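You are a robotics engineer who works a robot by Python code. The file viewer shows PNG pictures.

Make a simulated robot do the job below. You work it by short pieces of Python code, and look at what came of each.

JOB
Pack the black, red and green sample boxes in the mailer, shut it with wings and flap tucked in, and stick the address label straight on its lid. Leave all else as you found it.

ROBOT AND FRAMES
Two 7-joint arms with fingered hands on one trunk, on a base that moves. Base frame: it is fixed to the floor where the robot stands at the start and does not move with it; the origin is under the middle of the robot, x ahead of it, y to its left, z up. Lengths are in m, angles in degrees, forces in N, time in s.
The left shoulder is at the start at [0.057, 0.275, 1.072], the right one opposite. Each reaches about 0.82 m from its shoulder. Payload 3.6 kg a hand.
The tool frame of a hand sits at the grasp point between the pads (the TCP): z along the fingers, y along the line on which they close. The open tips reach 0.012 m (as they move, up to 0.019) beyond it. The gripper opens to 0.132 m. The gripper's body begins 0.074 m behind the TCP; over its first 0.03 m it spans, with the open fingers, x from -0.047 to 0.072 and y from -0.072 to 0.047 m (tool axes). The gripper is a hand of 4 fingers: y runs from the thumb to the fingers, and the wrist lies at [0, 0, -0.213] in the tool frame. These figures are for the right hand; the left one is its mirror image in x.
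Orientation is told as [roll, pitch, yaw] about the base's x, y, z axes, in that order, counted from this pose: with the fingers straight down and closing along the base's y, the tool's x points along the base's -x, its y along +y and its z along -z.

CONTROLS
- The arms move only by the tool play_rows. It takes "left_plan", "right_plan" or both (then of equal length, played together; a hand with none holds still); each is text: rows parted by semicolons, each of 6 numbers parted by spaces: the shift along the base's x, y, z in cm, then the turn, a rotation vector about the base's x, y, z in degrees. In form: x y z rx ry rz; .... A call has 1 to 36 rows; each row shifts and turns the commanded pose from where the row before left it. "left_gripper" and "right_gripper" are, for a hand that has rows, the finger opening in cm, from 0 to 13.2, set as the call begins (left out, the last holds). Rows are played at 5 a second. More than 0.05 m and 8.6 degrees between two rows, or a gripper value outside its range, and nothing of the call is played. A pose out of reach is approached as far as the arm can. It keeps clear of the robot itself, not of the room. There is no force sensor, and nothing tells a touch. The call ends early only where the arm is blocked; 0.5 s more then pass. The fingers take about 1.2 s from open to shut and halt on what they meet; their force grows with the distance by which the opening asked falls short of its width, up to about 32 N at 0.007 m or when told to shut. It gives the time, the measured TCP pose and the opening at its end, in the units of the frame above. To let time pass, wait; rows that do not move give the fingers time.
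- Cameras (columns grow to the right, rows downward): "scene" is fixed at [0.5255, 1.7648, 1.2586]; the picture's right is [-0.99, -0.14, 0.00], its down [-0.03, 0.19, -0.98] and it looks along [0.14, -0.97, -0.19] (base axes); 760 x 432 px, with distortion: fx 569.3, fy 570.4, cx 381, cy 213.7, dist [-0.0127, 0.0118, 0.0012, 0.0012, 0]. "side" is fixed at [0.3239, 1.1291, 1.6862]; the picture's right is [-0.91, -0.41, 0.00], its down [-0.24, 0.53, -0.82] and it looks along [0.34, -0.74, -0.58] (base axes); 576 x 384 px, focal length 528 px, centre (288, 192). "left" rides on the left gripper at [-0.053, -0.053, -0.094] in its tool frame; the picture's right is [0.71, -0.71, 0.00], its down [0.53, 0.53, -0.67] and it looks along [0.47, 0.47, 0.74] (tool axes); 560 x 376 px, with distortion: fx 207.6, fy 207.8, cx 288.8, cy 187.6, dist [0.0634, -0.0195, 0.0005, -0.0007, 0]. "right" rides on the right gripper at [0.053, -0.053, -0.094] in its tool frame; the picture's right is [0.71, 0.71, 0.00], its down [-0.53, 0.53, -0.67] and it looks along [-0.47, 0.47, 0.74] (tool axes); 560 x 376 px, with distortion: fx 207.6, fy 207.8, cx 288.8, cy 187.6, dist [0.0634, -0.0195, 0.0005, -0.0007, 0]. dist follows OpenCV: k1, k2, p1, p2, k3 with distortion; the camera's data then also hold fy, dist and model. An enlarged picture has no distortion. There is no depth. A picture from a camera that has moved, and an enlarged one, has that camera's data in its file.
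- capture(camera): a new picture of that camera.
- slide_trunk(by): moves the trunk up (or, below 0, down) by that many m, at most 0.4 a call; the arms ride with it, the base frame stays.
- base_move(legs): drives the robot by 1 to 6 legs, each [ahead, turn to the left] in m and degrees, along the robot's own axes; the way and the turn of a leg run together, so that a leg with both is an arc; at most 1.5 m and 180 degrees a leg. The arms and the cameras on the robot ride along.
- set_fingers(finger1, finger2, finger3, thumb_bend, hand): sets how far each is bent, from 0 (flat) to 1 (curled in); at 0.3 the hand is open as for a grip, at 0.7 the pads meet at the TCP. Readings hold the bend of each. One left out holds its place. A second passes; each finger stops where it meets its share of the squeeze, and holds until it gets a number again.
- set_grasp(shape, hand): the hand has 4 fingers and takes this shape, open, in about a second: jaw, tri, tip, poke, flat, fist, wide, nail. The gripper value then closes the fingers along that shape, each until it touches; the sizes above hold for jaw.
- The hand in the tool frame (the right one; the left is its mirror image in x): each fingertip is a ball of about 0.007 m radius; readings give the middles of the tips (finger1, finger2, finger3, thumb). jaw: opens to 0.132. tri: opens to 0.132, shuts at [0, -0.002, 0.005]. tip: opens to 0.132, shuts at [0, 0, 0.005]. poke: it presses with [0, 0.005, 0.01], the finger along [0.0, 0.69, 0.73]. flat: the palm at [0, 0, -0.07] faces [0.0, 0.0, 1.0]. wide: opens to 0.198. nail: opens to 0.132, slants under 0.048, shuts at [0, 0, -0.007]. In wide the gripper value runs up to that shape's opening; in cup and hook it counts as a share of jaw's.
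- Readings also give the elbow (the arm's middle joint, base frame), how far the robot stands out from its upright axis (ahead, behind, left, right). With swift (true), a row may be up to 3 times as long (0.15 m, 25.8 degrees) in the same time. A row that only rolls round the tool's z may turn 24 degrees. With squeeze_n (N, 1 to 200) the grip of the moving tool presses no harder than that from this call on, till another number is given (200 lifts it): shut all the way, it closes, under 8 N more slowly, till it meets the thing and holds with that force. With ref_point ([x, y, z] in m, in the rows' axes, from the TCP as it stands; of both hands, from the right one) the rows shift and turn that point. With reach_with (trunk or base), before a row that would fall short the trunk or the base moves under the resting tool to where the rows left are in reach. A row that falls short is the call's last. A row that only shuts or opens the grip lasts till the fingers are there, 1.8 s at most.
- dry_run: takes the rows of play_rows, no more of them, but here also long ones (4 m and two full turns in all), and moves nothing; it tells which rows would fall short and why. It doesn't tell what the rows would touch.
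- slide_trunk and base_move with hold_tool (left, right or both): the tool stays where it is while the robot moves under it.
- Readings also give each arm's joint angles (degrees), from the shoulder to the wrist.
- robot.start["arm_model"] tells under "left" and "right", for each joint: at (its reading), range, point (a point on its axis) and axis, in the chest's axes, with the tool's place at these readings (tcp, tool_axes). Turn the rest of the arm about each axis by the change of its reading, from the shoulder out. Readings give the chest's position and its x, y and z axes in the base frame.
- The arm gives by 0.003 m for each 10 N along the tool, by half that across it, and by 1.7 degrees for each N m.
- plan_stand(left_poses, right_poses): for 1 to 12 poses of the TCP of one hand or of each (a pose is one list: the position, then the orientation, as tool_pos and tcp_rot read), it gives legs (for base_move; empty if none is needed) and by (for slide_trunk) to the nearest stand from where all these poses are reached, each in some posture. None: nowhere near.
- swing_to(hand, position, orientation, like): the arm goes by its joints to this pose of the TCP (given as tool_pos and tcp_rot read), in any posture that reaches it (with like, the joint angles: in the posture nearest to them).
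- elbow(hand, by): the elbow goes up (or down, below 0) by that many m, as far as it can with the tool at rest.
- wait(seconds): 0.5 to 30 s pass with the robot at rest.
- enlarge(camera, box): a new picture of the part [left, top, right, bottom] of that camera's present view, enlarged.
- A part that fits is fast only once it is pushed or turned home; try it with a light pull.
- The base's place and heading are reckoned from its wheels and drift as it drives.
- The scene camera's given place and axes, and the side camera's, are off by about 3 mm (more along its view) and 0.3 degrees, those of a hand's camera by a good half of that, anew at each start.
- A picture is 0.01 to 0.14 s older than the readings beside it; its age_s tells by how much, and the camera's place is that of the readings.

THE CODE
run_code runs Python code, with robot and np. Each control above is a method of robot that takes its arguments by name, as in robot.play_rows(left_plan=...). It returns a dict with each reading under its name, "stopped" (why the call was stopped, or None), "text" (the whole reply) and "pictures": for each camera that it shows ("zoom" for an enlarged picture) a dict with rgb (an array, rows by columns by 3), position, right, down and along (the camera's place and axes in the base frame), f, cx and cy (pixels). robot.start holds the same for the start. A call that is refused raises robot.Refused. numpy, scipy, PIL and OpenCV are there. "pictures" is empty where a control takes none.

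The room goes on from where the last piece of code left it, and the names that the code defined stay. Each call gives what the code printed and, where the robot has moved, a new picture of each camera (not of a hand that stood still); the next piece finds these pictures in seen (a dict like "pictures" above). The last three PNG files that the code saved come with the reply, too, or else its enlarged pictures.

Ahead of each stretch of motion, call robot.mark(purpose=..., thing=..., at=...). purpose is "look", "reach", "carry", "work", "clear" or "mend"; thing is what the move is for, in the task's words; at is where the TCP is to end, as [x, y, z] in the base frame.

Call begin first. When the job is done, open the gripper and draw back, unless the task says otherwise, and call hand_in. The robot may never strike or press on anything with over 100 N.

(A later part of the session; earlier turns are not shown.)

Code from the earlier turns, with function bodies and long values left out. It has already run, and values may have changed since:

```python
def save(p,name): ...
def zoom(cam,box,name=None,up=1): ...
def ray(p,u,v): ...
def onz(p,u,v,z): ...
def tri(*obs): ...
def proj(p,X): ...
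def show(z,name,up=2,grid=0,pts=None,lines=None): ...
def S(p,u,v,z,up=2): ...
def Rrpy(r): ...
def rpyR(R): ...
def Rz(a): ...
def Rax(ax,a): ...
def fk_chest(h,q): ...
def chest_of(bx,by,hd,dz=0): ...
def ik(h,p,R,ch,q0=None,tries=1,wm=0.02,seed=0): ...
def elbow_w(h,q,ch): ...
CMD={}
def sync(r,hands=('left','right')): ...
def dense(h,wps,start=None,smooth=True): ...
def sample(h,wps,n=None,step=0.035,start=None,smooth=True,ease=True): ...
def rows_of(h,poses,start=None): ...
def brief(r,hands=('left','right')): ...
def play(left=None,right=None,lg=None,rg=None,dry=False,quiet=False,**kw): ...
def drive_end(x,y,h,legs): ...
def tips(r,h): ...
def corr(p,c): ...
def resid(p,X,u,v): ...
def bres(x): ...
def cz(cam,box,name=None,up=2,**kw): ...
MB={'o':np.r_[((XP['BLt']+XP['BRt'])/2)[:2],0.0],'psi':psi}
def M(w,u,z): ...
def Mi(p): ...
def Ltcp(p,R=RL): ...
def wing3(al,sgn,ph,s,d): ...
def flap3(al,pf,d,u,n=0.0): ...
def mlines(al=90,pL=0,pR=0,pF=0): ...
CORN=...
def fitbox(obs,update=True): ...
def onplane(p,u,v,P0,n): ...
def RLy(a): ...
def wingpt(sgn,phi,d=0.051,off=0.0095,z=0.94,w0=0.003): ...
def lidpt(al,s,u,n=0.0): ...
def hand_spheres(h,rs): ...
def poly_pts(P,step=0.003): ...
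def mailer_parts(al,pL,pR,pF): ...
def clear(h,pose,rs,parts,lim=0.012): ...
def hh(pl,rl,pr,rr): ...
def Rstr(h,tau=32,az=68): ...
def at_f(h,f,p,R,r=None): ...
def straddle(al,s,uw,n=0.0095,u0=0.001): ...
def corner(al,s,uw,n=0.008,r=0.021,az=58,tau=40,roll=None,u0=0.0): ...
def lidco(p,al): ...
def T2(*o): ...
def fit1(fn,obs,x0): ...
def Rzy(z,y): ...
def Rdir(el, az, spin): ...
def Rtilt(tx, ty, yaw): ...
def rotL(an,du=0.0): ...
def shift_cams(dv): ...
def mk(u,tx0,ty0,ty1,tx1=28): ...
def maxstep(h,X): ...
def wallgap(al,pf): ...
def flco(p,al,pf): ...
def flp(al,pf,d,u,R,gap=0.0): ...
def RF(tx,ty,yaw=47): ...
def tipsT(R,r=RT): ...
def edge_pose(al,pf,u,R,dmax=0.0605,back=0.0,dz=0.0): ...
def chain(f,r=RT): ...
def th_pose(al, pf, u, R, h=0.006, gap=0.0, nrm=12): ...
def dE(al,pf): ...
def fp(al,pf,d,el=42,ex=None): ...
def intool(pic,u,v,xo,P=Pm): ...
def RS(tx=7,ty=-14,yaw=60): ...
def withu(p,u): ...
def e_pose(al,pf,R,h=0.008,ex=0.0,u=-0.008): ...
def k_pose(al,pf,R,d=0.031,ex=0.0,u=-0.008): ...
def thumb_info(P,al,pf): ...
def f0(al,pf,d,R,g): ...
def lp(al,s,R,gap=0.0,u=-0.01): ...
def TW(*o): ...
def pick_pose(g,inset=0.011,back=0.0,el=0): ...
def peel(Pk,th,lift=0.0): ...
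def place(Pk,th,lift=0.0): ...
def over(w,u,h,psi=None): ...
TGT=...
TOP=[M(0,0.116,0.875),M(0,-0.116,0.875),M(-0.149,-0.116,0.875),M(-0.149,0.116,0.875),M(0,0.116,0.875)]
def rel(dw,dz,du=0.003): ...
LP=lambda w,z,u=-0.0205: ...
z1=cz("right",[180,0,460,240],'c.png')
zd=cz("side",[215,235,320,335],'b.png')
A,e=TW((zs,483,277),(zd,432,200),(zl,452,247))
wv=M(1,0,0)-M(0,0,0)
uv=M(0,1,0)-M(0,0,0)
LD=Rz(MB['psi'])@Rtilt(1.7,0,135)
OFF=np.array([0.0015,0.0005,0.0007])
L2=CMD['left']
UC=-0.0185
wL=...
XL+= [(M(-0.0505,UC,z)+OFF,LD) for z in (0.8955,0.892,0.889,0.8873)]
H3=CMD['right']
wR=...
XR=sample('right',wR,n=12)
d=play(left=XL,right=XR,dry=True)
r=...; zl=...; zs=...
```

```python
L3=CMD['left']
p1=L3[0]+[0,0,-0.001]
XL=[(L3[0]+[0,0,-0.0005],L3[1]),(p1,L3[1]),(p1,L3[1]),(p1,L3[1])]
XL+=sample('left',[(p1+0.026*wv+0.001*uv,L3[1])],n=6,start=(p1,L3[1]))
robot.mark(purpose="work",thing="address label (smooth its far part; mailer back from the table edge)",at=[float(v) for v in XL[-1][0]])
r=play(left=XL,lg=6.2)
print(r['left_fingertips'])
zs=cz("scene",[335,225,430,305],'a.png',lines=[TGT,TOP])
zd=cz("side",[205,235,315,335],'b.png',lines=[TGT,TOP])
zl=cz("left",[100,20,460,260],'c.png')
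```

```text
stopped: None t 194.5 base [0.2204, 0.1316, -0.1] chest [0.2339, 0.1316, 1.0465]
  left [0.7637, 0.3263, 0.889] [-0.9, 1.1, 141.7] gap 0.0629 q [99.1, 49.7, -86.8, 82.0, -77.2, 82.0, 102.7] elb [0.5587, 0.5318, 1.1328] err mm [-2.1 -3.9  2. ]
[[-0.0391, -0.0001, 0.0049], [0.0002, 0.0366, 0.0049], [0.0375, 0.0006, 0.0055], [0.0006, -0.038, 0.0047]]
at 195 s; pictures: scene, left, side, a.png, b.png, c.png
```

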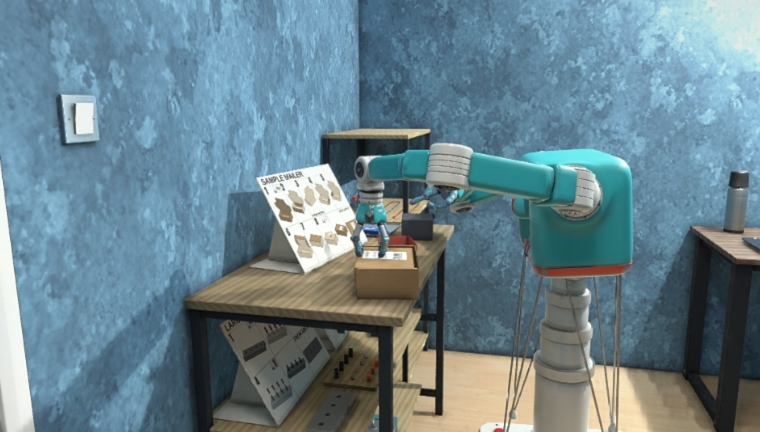

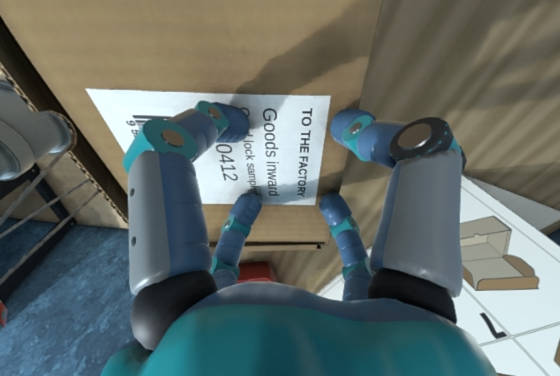

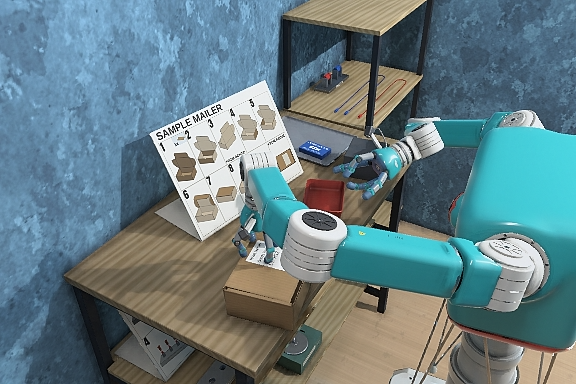

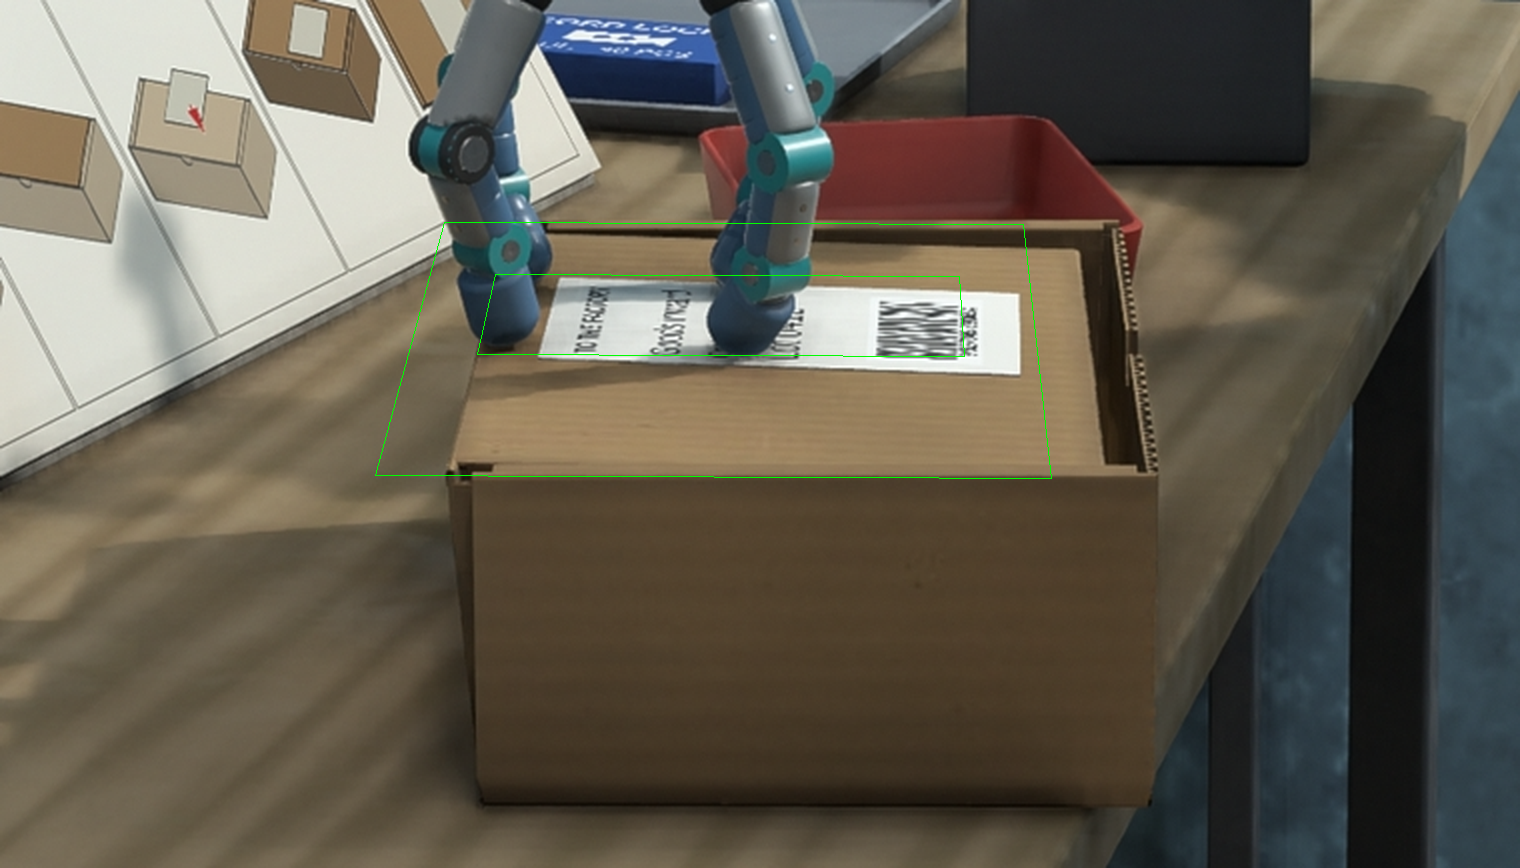

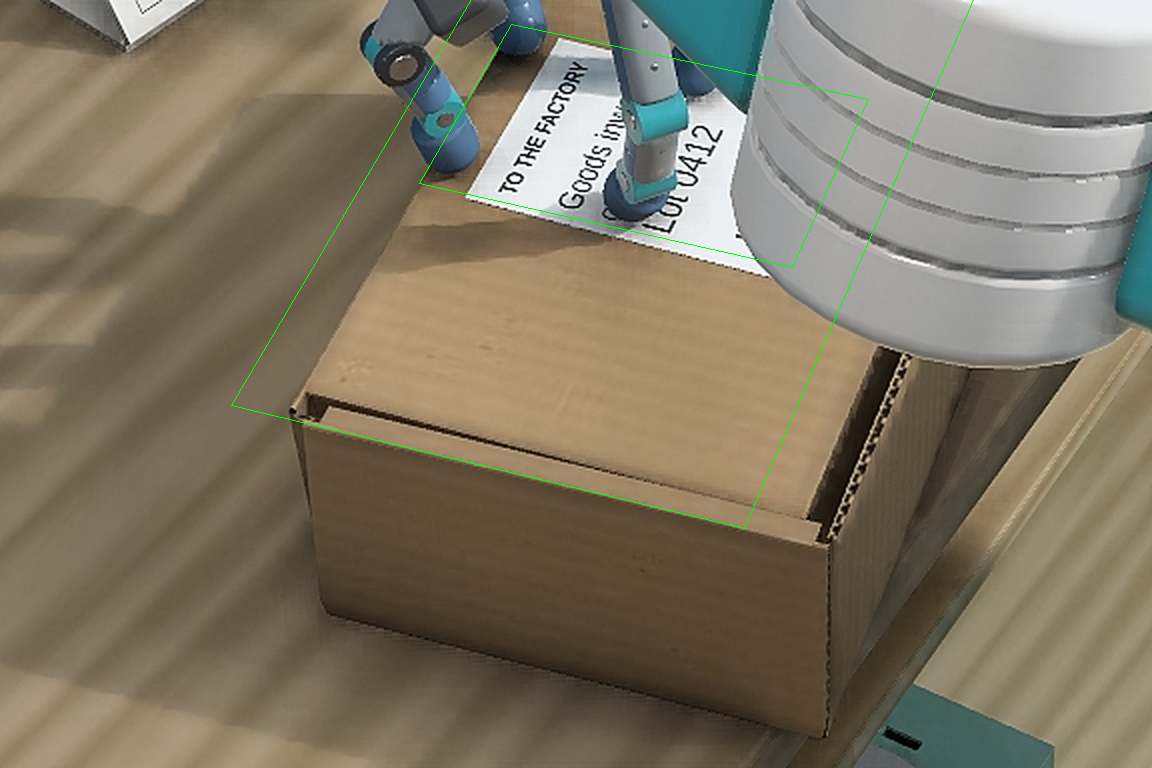

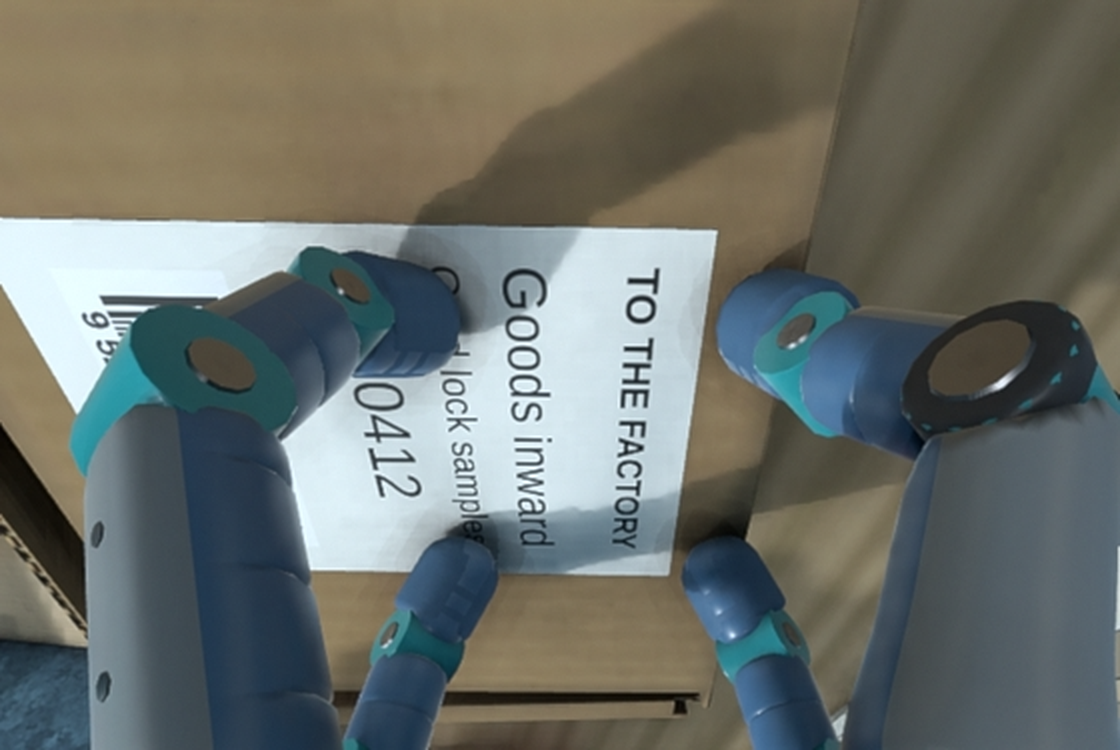

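```python
print(CMD['right'][0],rpyR(CMD['right'][1]))
for el,az in ((22,36),(28,36),(28,42),(34,38),(34,44)):
    Rq=Rdir(el,az,0)
    wR=[(np.array([0.608,0.21,0.945]),Rdir((el+19)/2,44,0)),(M(-0.185,-0.03,0.872),Rq),(M(-0.172,-0.016,0.846),Rq),(M(-0.137,-0.016,0.846),Rq)]
    XR=sample('right',wR,n=16)
    print(el,az,np.round(Rq[:,2],2)); d=robot.dry_run(right_plan=rows_of('right',XR)); print(d['text'].split('\n')[0][:300])
```

```text
[0.62  0.13  0.985] [-71.4773  -7.6799 135.714 ]
22 36 [ 0.75  0.54 -0.37]
every row is in reach
28 36 [ 0.71  0.52 -0.47]
every row is in reach
28 42 [ 0.66  0.59 -0.47]
every row is in reach
34 38 [ 0.65  0.51 -0.56]
every row is in reach
34 44 [ 0.6   0.58 -0.56]
every row is in reach
at 195 s; pictures: scene, side
```

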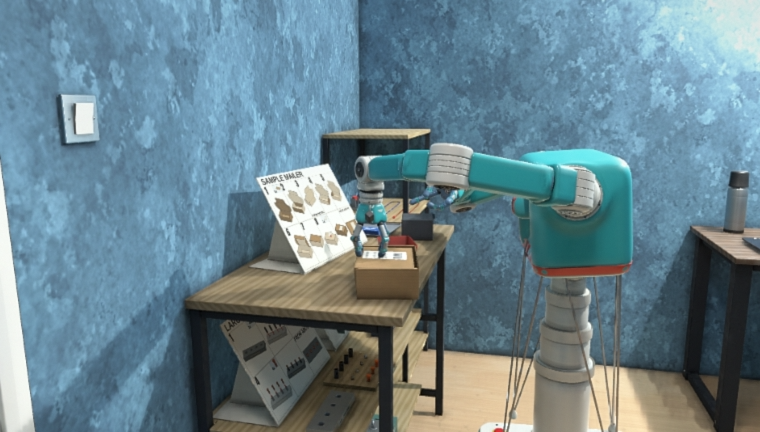

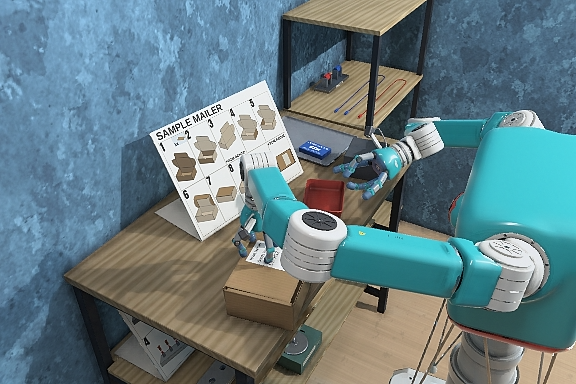

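```python
Rq=Rdir(24,35,0)
pre=(M(-0.178,-0.017,0.847),Rq); end=(M(-0.140,-0.017,0.847),Rq)
wR=[(np.array([0.606,0.21,0.94]),Rdir(22,42,0)),(M(-0.187,-0.035,0.872),Rq),pre]
XR=sample('right',wR,n=11)
XR+=sample('right',[end],n=7,start=pre)
print(maxstep('right',XR))
d=robot.dry_run(right_plan=rows_of('right',XR)); print(d['text'])
if 'every row is in reach' in d['text']:
    robot.mark(purpose="mend",thing="mailer (push it back from the table edge and steady it)",at=[float(v) for v in end[0]])
    robot.set_grasp(shape='jaw',hand='right')
    r=play(right=XR,rg=0.2)
    print(r['left_tool_pos'])
    zs=cz("scene",[335,225,430,305],'a.png',lines=[TGT,TOP])
    zd=cz("side",[205,235,315,335],'b.png',lines=[TGT,TOP])
    zl=cz("left",[0,0,560,376],'c.png')
```

```text
(np.float64(0.026559632455635515), np.float64(2.3814711396351727))
every row is in reach
right fingertips at the last pose, as now bent (base frame): [[0.696, 0.257, 0.846], [0.651, 0.317, 0.842], [0.61, 0.379, 0.847], [0.661, 0.324, 0.867]]
stopped: None t 199.5 base [0.2204, 0.1316, -0.1] chest [0.2339, 0.1326, 1.048]
  right [0.6449, 0.3175, 0.8493] [-66.4, 0.2, 125.6] gap 0.0366 q [65.6, 2.6, -72.5, 101.0, -2.5, -75.8, -108.9] elb [0.5332, -0.0789, 0.8959] err mm [-4.7  1.   2.3]
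[0.7653, 0.3282, 0.8906]
at 203 s; pictures: scene, right, side, a.png, b.png, c.png
```

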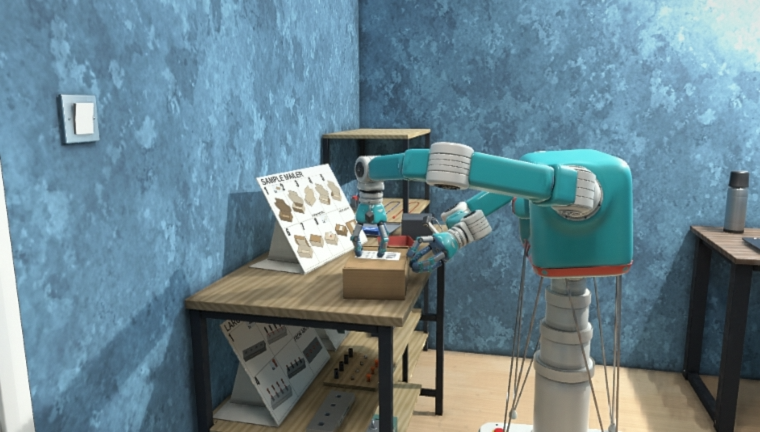

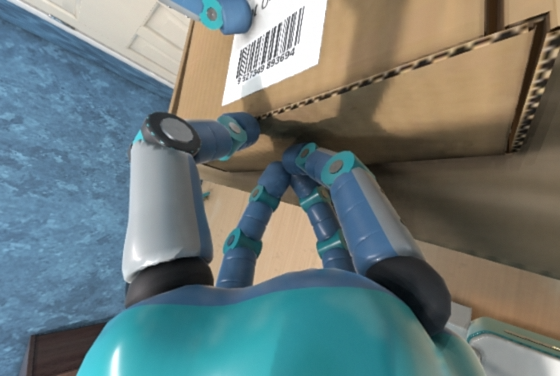

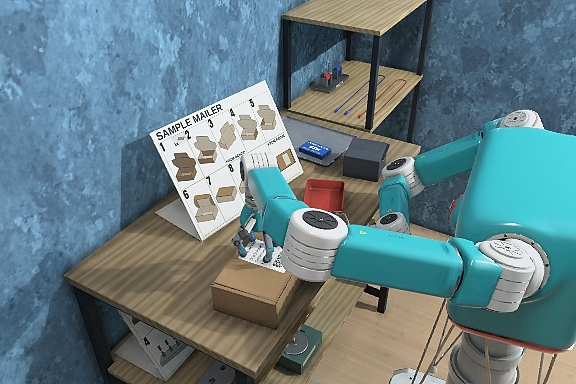

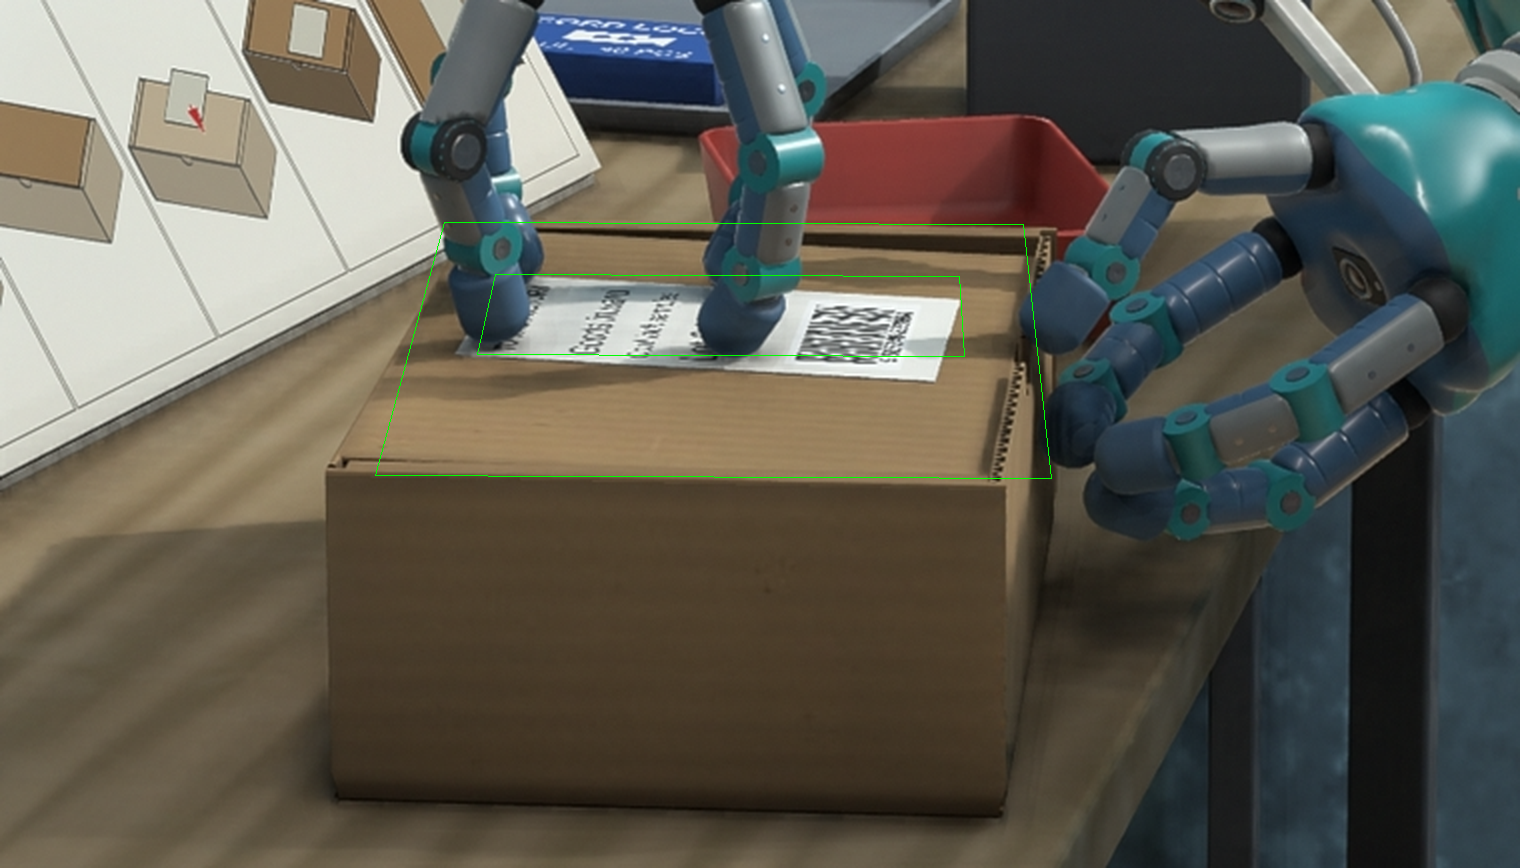

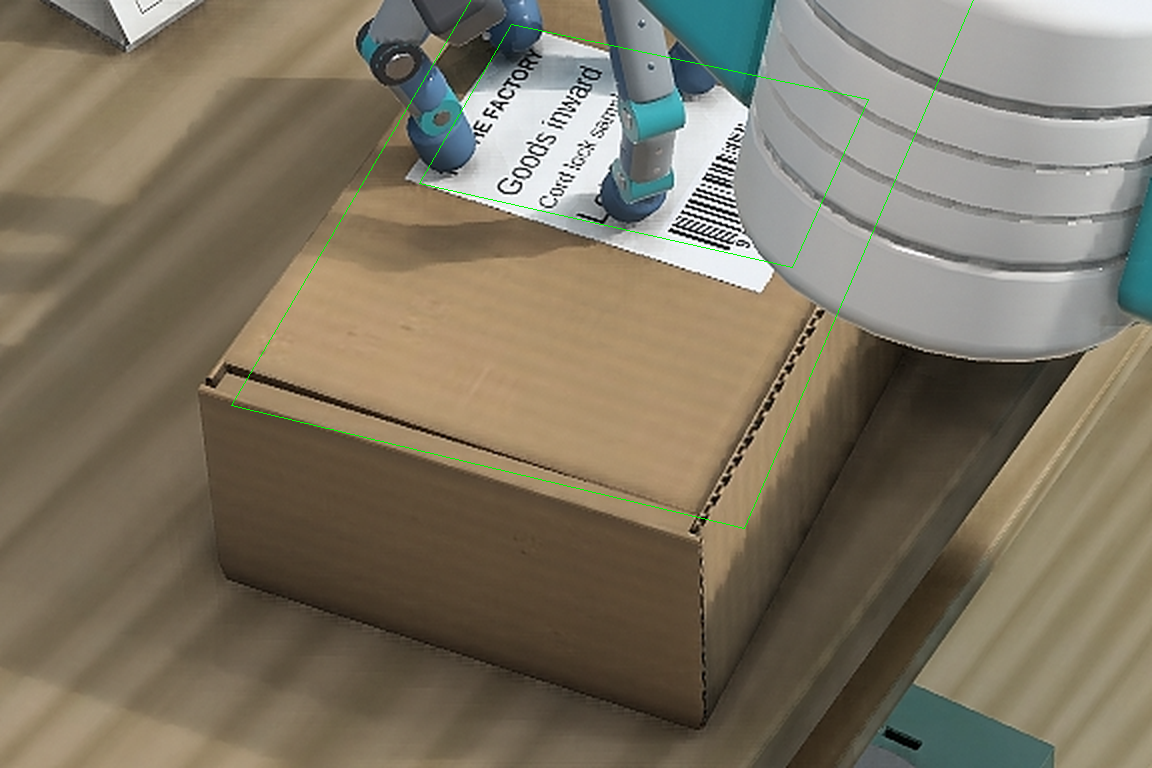

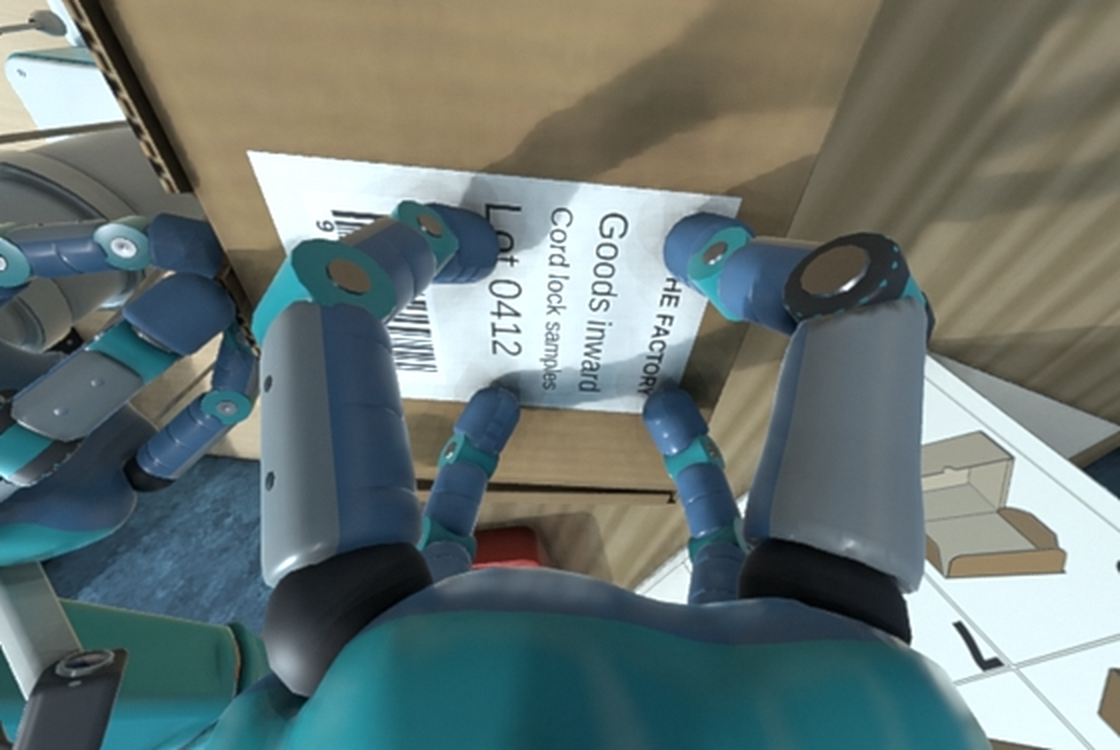

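```python
print(r['right_bend'],r['right_fingertips'])
fitbox([('FLt',zs,1005,485),('FLb',zs,1001,816),('BLt',zs,327,469),('BLb',zs,335,798),('FRt',zs,1055,230),('FLt',zd,701,538),('FLb',zd,703,729),('BLt',zd,199,388),('BLb',zd,227,578)])
A,e=TW((zs,456,354),(zd,405,179),(zl,741,198)); print('far-left',Mi(A),e)
A,e=TW((zs,935,381),(zd,761,292),(zl,247,151)); print('near-left',Mi(A),e)
print('left tcp',Mi(np.array(r['left_tool_pos'])),'cmd',Mi(CMD['left'][0])); print([np.round(Mi(p),4).tolist() for p in tips(r,'left')]); print([np.round(Mi(p),4).tolist() for p in tips(r,'right')])
z=cz("right",[150,40,420,220],'c.png')
z=cz("scene",[385,240,430,275],'a.png')
```

```text
[0.65, 0.62, 0.63, 0.54] [[0.0146, 0.0002, 0.0058], [-0.0004, 0.0192, 0.0062], [-0.0184, 0.0003, 0.0062], [-0.0006, -0.0332, 0.0056]]
pose [0.8117 0.3503 2.7964] res [0.2 0.6 0.6 0.7 1.2 0.7 0.3 0.8 1.1]
far-left [-0.0125  0.0193  0.8763] [0.0011, 0.0011, 0.0022]
near-left [-0.1272  0.0212  0.8729] [0.0001, 0.0006, 0.0005]
left tcp [-0.0475 -0.0198  0.8906] cmd [-0.0468 -0.0178  0.887 ]
[[-0.075, 0.0049, 0.8848], [-0.0724, -0.0483, 0.8842], [-0.0193, -0.0448, 0.886], [-0.022, 0.0086, 0.8868]]
[[-0.1559, -0.034, 0.8468], [-0.1701, -0.0254, 0.8292], [-0.1735, -0.0061, 0.8465], [-0.1531, -0.014, 0.8775]]
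at 206 s; pictures: c.png, a.png
```

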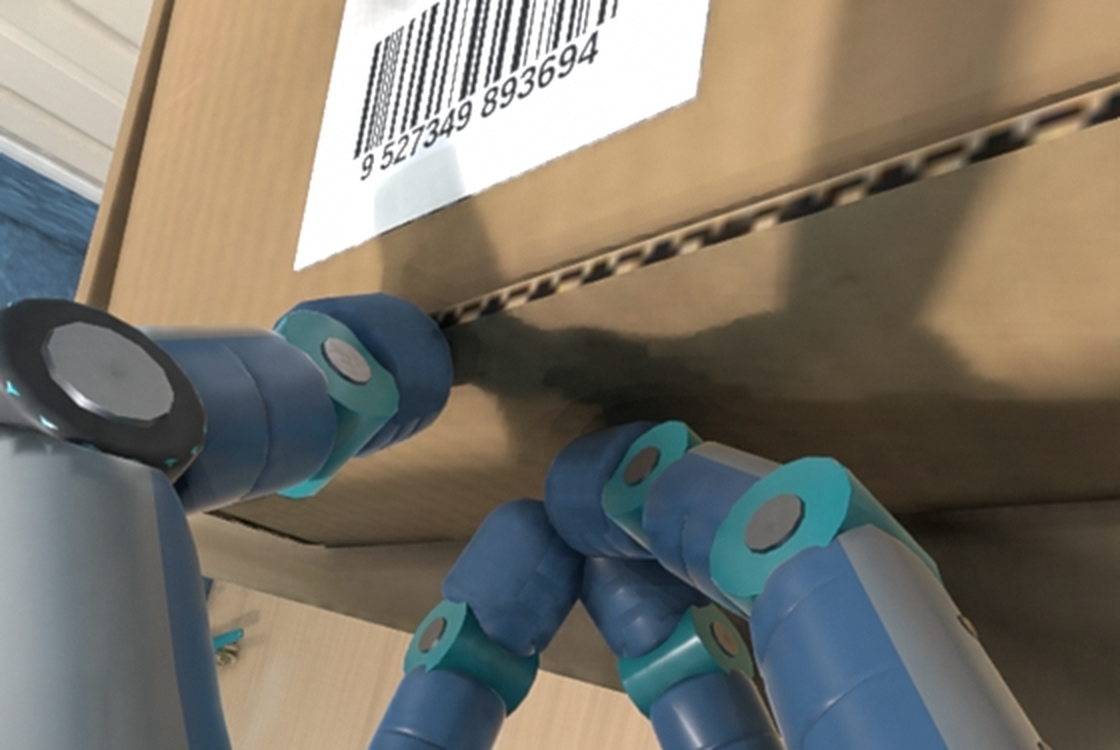

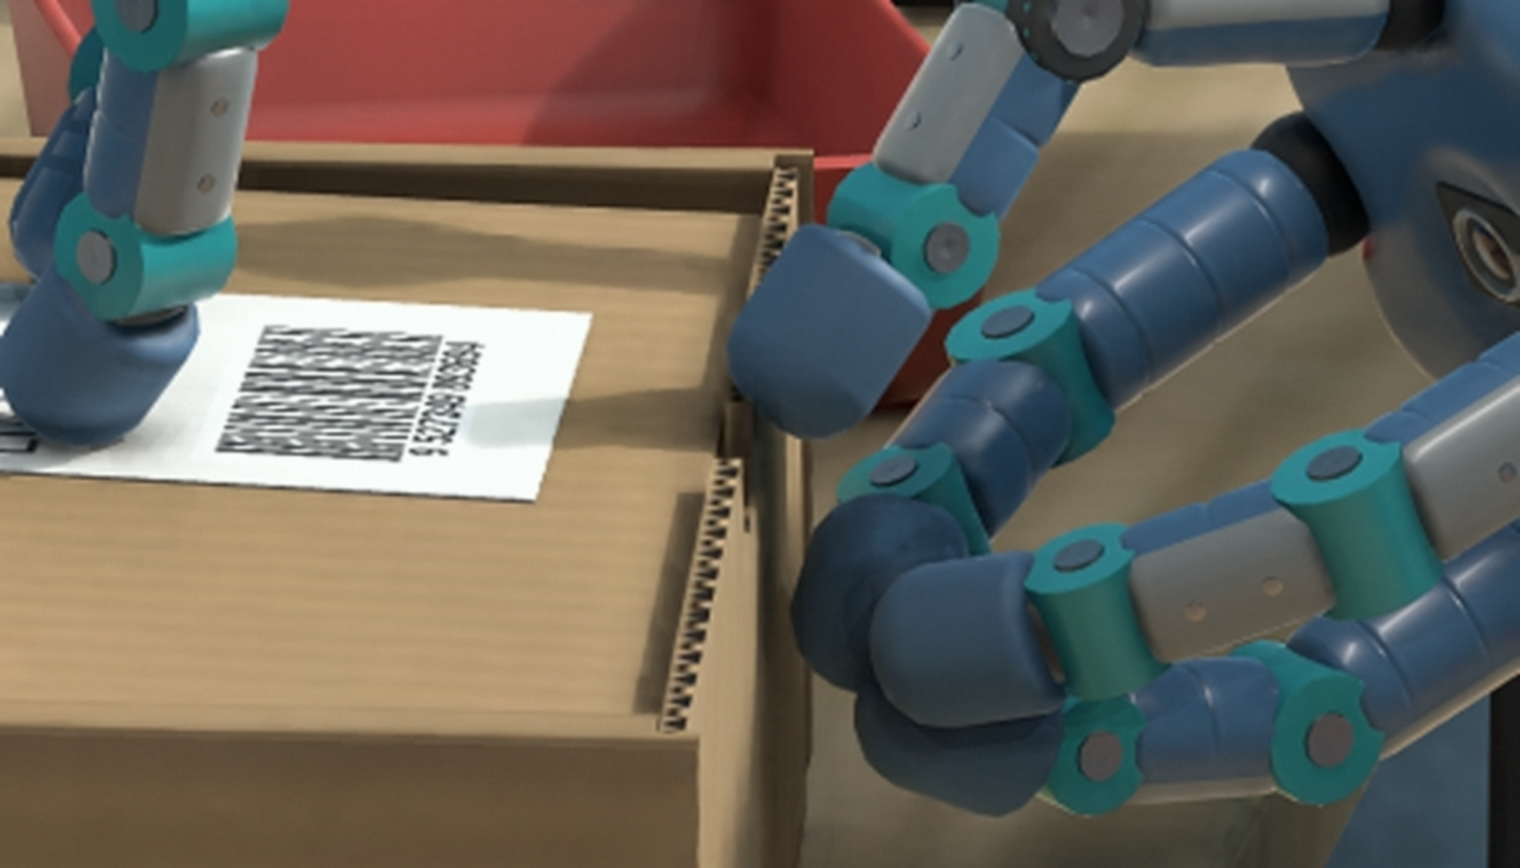

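```python
wv=M(1,0,0)-M(0,0,0); uv=M(0,1,0)-M(0,0,0)
L4_=CMD['left']; LD2=Rz(-3.5)@L4_[1]
e1=(M(-0.0955,-0.0165,0.8858),LD2)
XL=sample('left',[e1],n=9)
d=play(left=XL+sample('left',[(M(-0.115,-0.0165,0.886),LD2)],n=4,start=e1),dry=True)
if 'every row is in reach' in d['text']:
    robot.mark(purpose="work",thing="address label (smooth it down)",at=[float(v) for v in e1[0]])
    r=play(left=XL)
    print([np.round(Mi(p),4).tolist() for p in tips(r,'left')], r['right_tool_pos'], r['right_bend'])
    zs=cz("scene",[335,225,430,305],'a.png')
    zl=cz("left",[0,0,560,376],'c.png')
```

```text
every row is in reach
left fingertips at the last pose, as now bent (base frame): [[0.669, 0.353, 0.879], [0.672, 0.299, 0.879], [0.727, 0.302, 0.881], [0.723, 0.356, 0.881]]
stopped: None t 210.6 base [0.2204, 0.1316, -0.1] chest [0.234, 0.1327, 1.048]
  left [0.7166, 0.3296, 0.8886] [-0.9, 1.2, 138.5] gap 0.0627 q [99.6, 55.6, -87.1, 96.1, -77.8, 80.1, 107.8] elb [0.5405, 0.5586, 1.143] err mm [-0.6  0.5  2.8]
[[-0.1233, 0.0104, 0.8814], [-0.1236, -0.0442, 0.882], [-0.069, -0.0427, 0.8838], [-0.069, 0.0108, 0.8845]] [0.6474, 0.3174, 0.8504] [0.71, 0.69, 0.71, 0.54]
at 213 s; pictures: scene, left, side, a.png, c.png
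```

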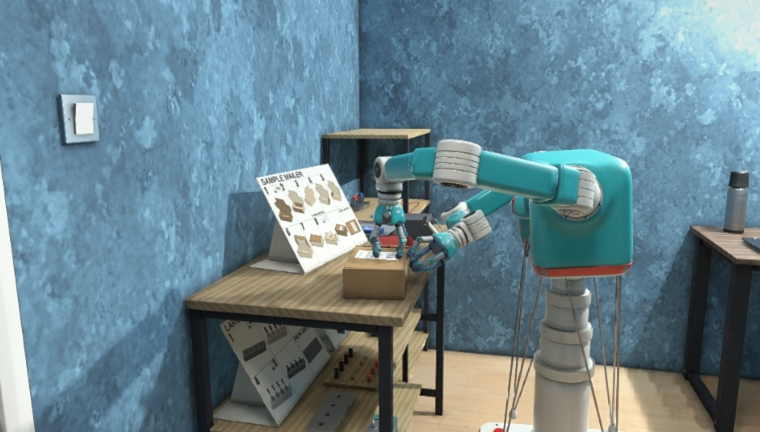

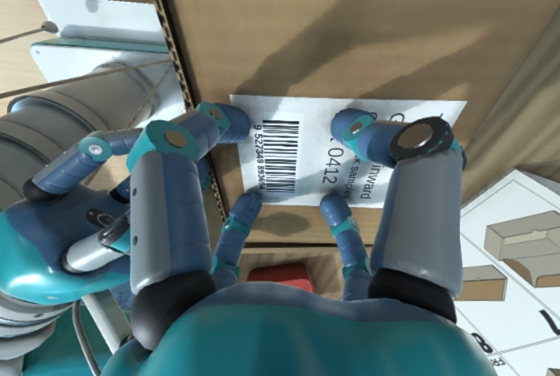

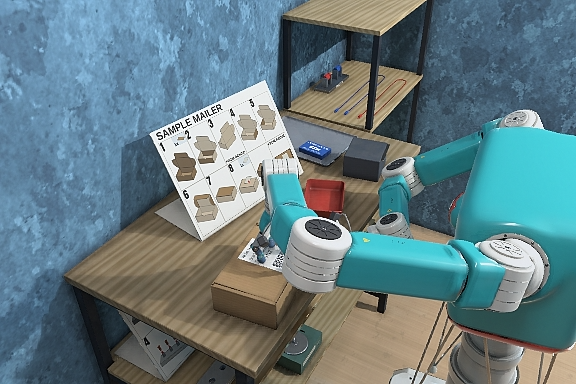

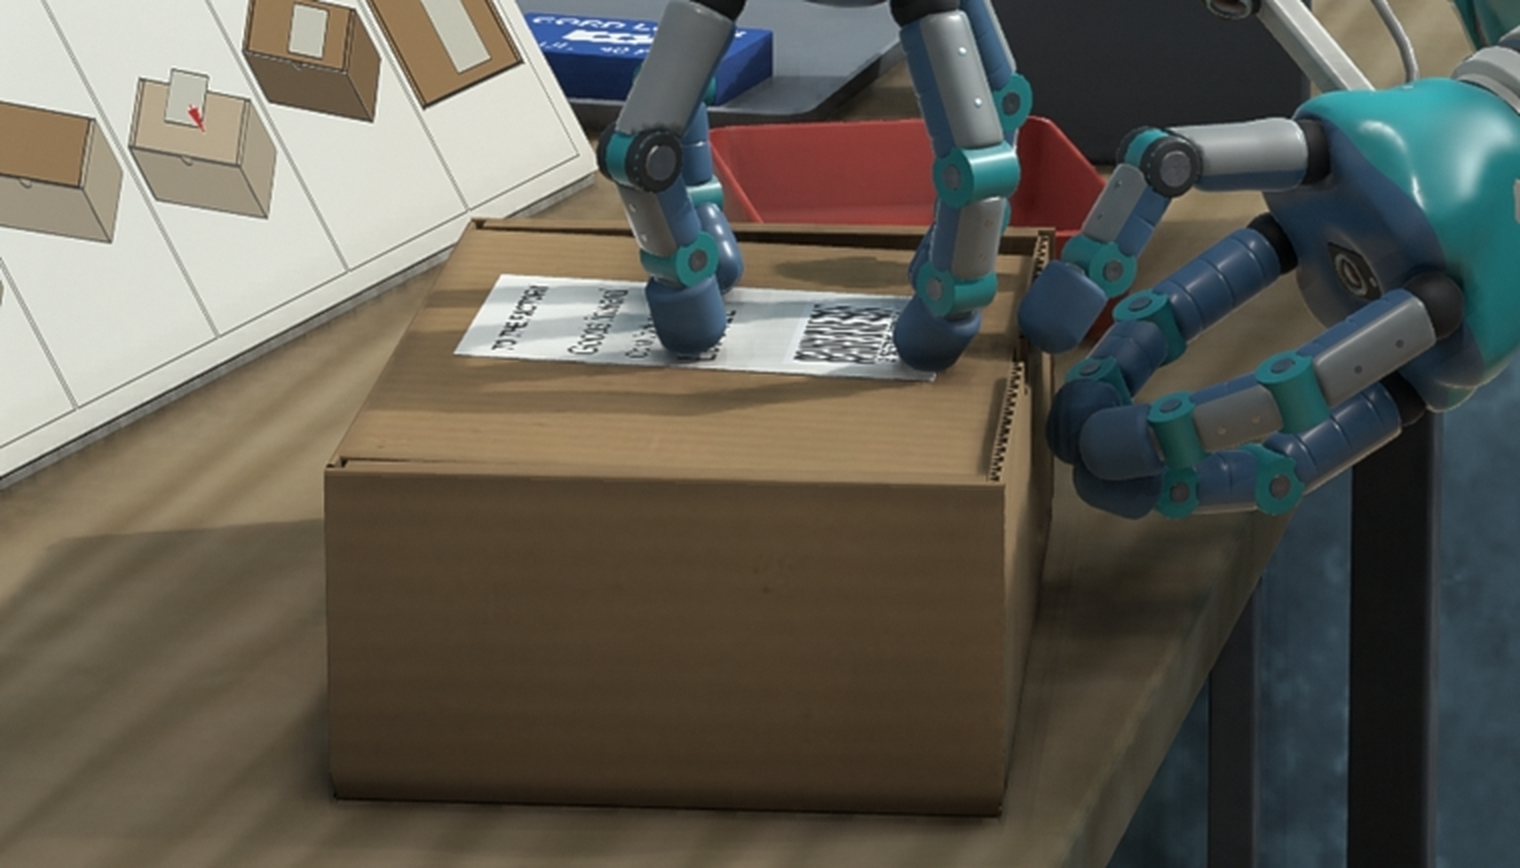

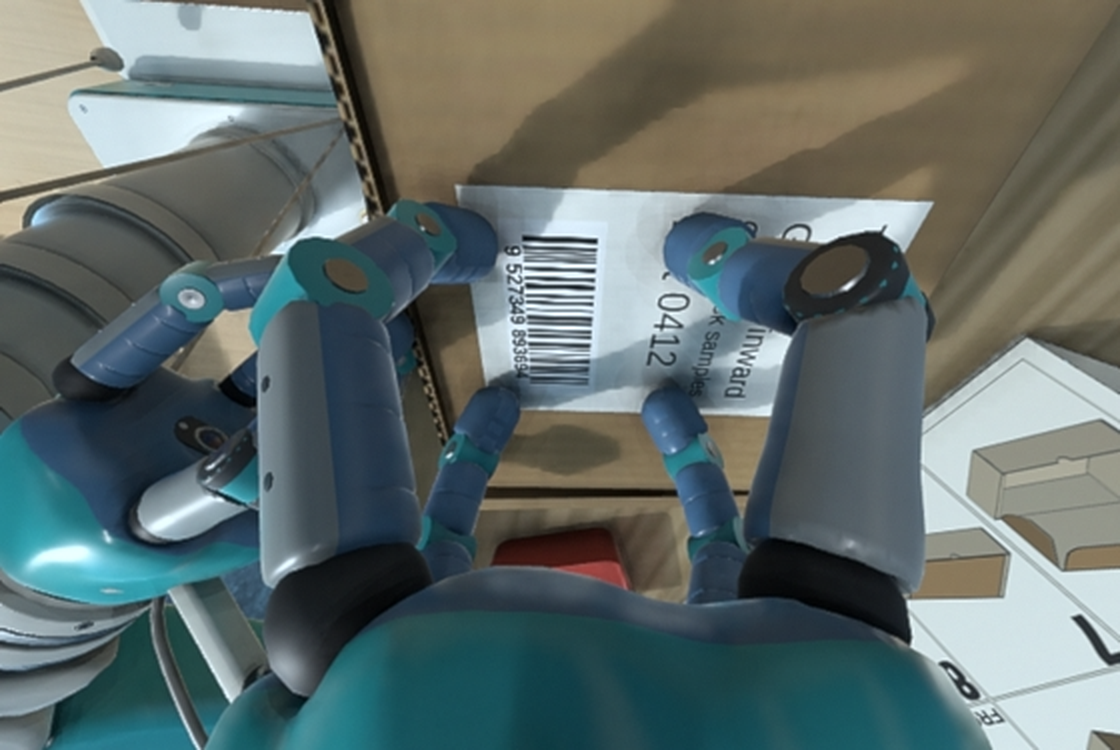

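```python
H5=CMD['right']; L5=CMD['left']
XR=sample('right',[(H5[0]+[-0.022,-0.010,0.008],H5[1]),(H5[0]+[-0.040,-0.05,0.05],Rz(3)@H5[1])],n=7)
XL=sample('left',[(M(-0.108,-0.0165,0.8862),L5[1])],n=4); XL+=[XL[-1]]*3
d=play(left=XL,right=XR,dry=True)
if 'every row is in reach' in d['text']:
    robot.mark(purpose="clear",thing="mailer (right hand lets go of the front wall)",at=[float(v) for v in H5[0]])
    r=robot.set_fingers(thumb_bend=0.4,hand='right'); print(r['right_bend'])
    robot.mark(purpose="work",thing="address label (press its middle down)",at=[float(v) for v in XL[-1][0]])
    r=play(left=XL,right=XR,lg=0.6)
    print([np.round(Mi(p),4).tolist() for p in tips(r,'left')], r['right_bend'])
    zs=cz("scene",[335,225,430,305],'a.png')
    zl=cz("left",[0,0,560,376],'c.png')
```

```text
every row is in reach
left fingertips at the last pose, as now bent (base frame): [[0.677, 0.353, 0.879], [0.68, 0.3, 0.879], [0.733, 0.303, 0.881], [0.73, 0.356, 0.881]]
right fingertips at the last pose, as now bent (base frame): [[0.616, 0.266, 0.896], [0.612, 0.267, 0.889], [0.609, 0.273, 0.897], [0.623, 0.276, 0.925]]
[0.71, 0.69, 0.71, 0.42]
stopped: None t 218.4 base [0.2204, 0.1316, -0.1] chest [0.2349, 0.1321, 1.047]
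  left [0.7041, 0.328, 0.8853] [-0.9, 1.1, 138.5] gap 0.0111 q [99.6, 56.7, -87.2, 99.6, -78.1, 79.7, 110.1] elb [0.5362, 0.5628, 1.1406] err mm [-0.6 -0.5 -0.9]
  right [0.6095, 0.2653, 0.8968] [-65.9, -0.2, 127.9] gap 0.0416 q [65.6, 9.8, -68.5, 120.0, 2.9, -86.3, -112.7] elb [0.545, -0.1173, 0.9032] err mm [-0.1 -1.2 -0.2]
[[-0.1138, -0.0122, 0.8824], [-0.1133, -0.0215, 0.8821], [-0.1039, -0.0212, 0.8831], [-0.1041, -0.0122, 0.8825]] [0.71, 0.69, 0.71, 0.42]
at 218 s; pictures: scene, right, left, side, a.png, c.png
```

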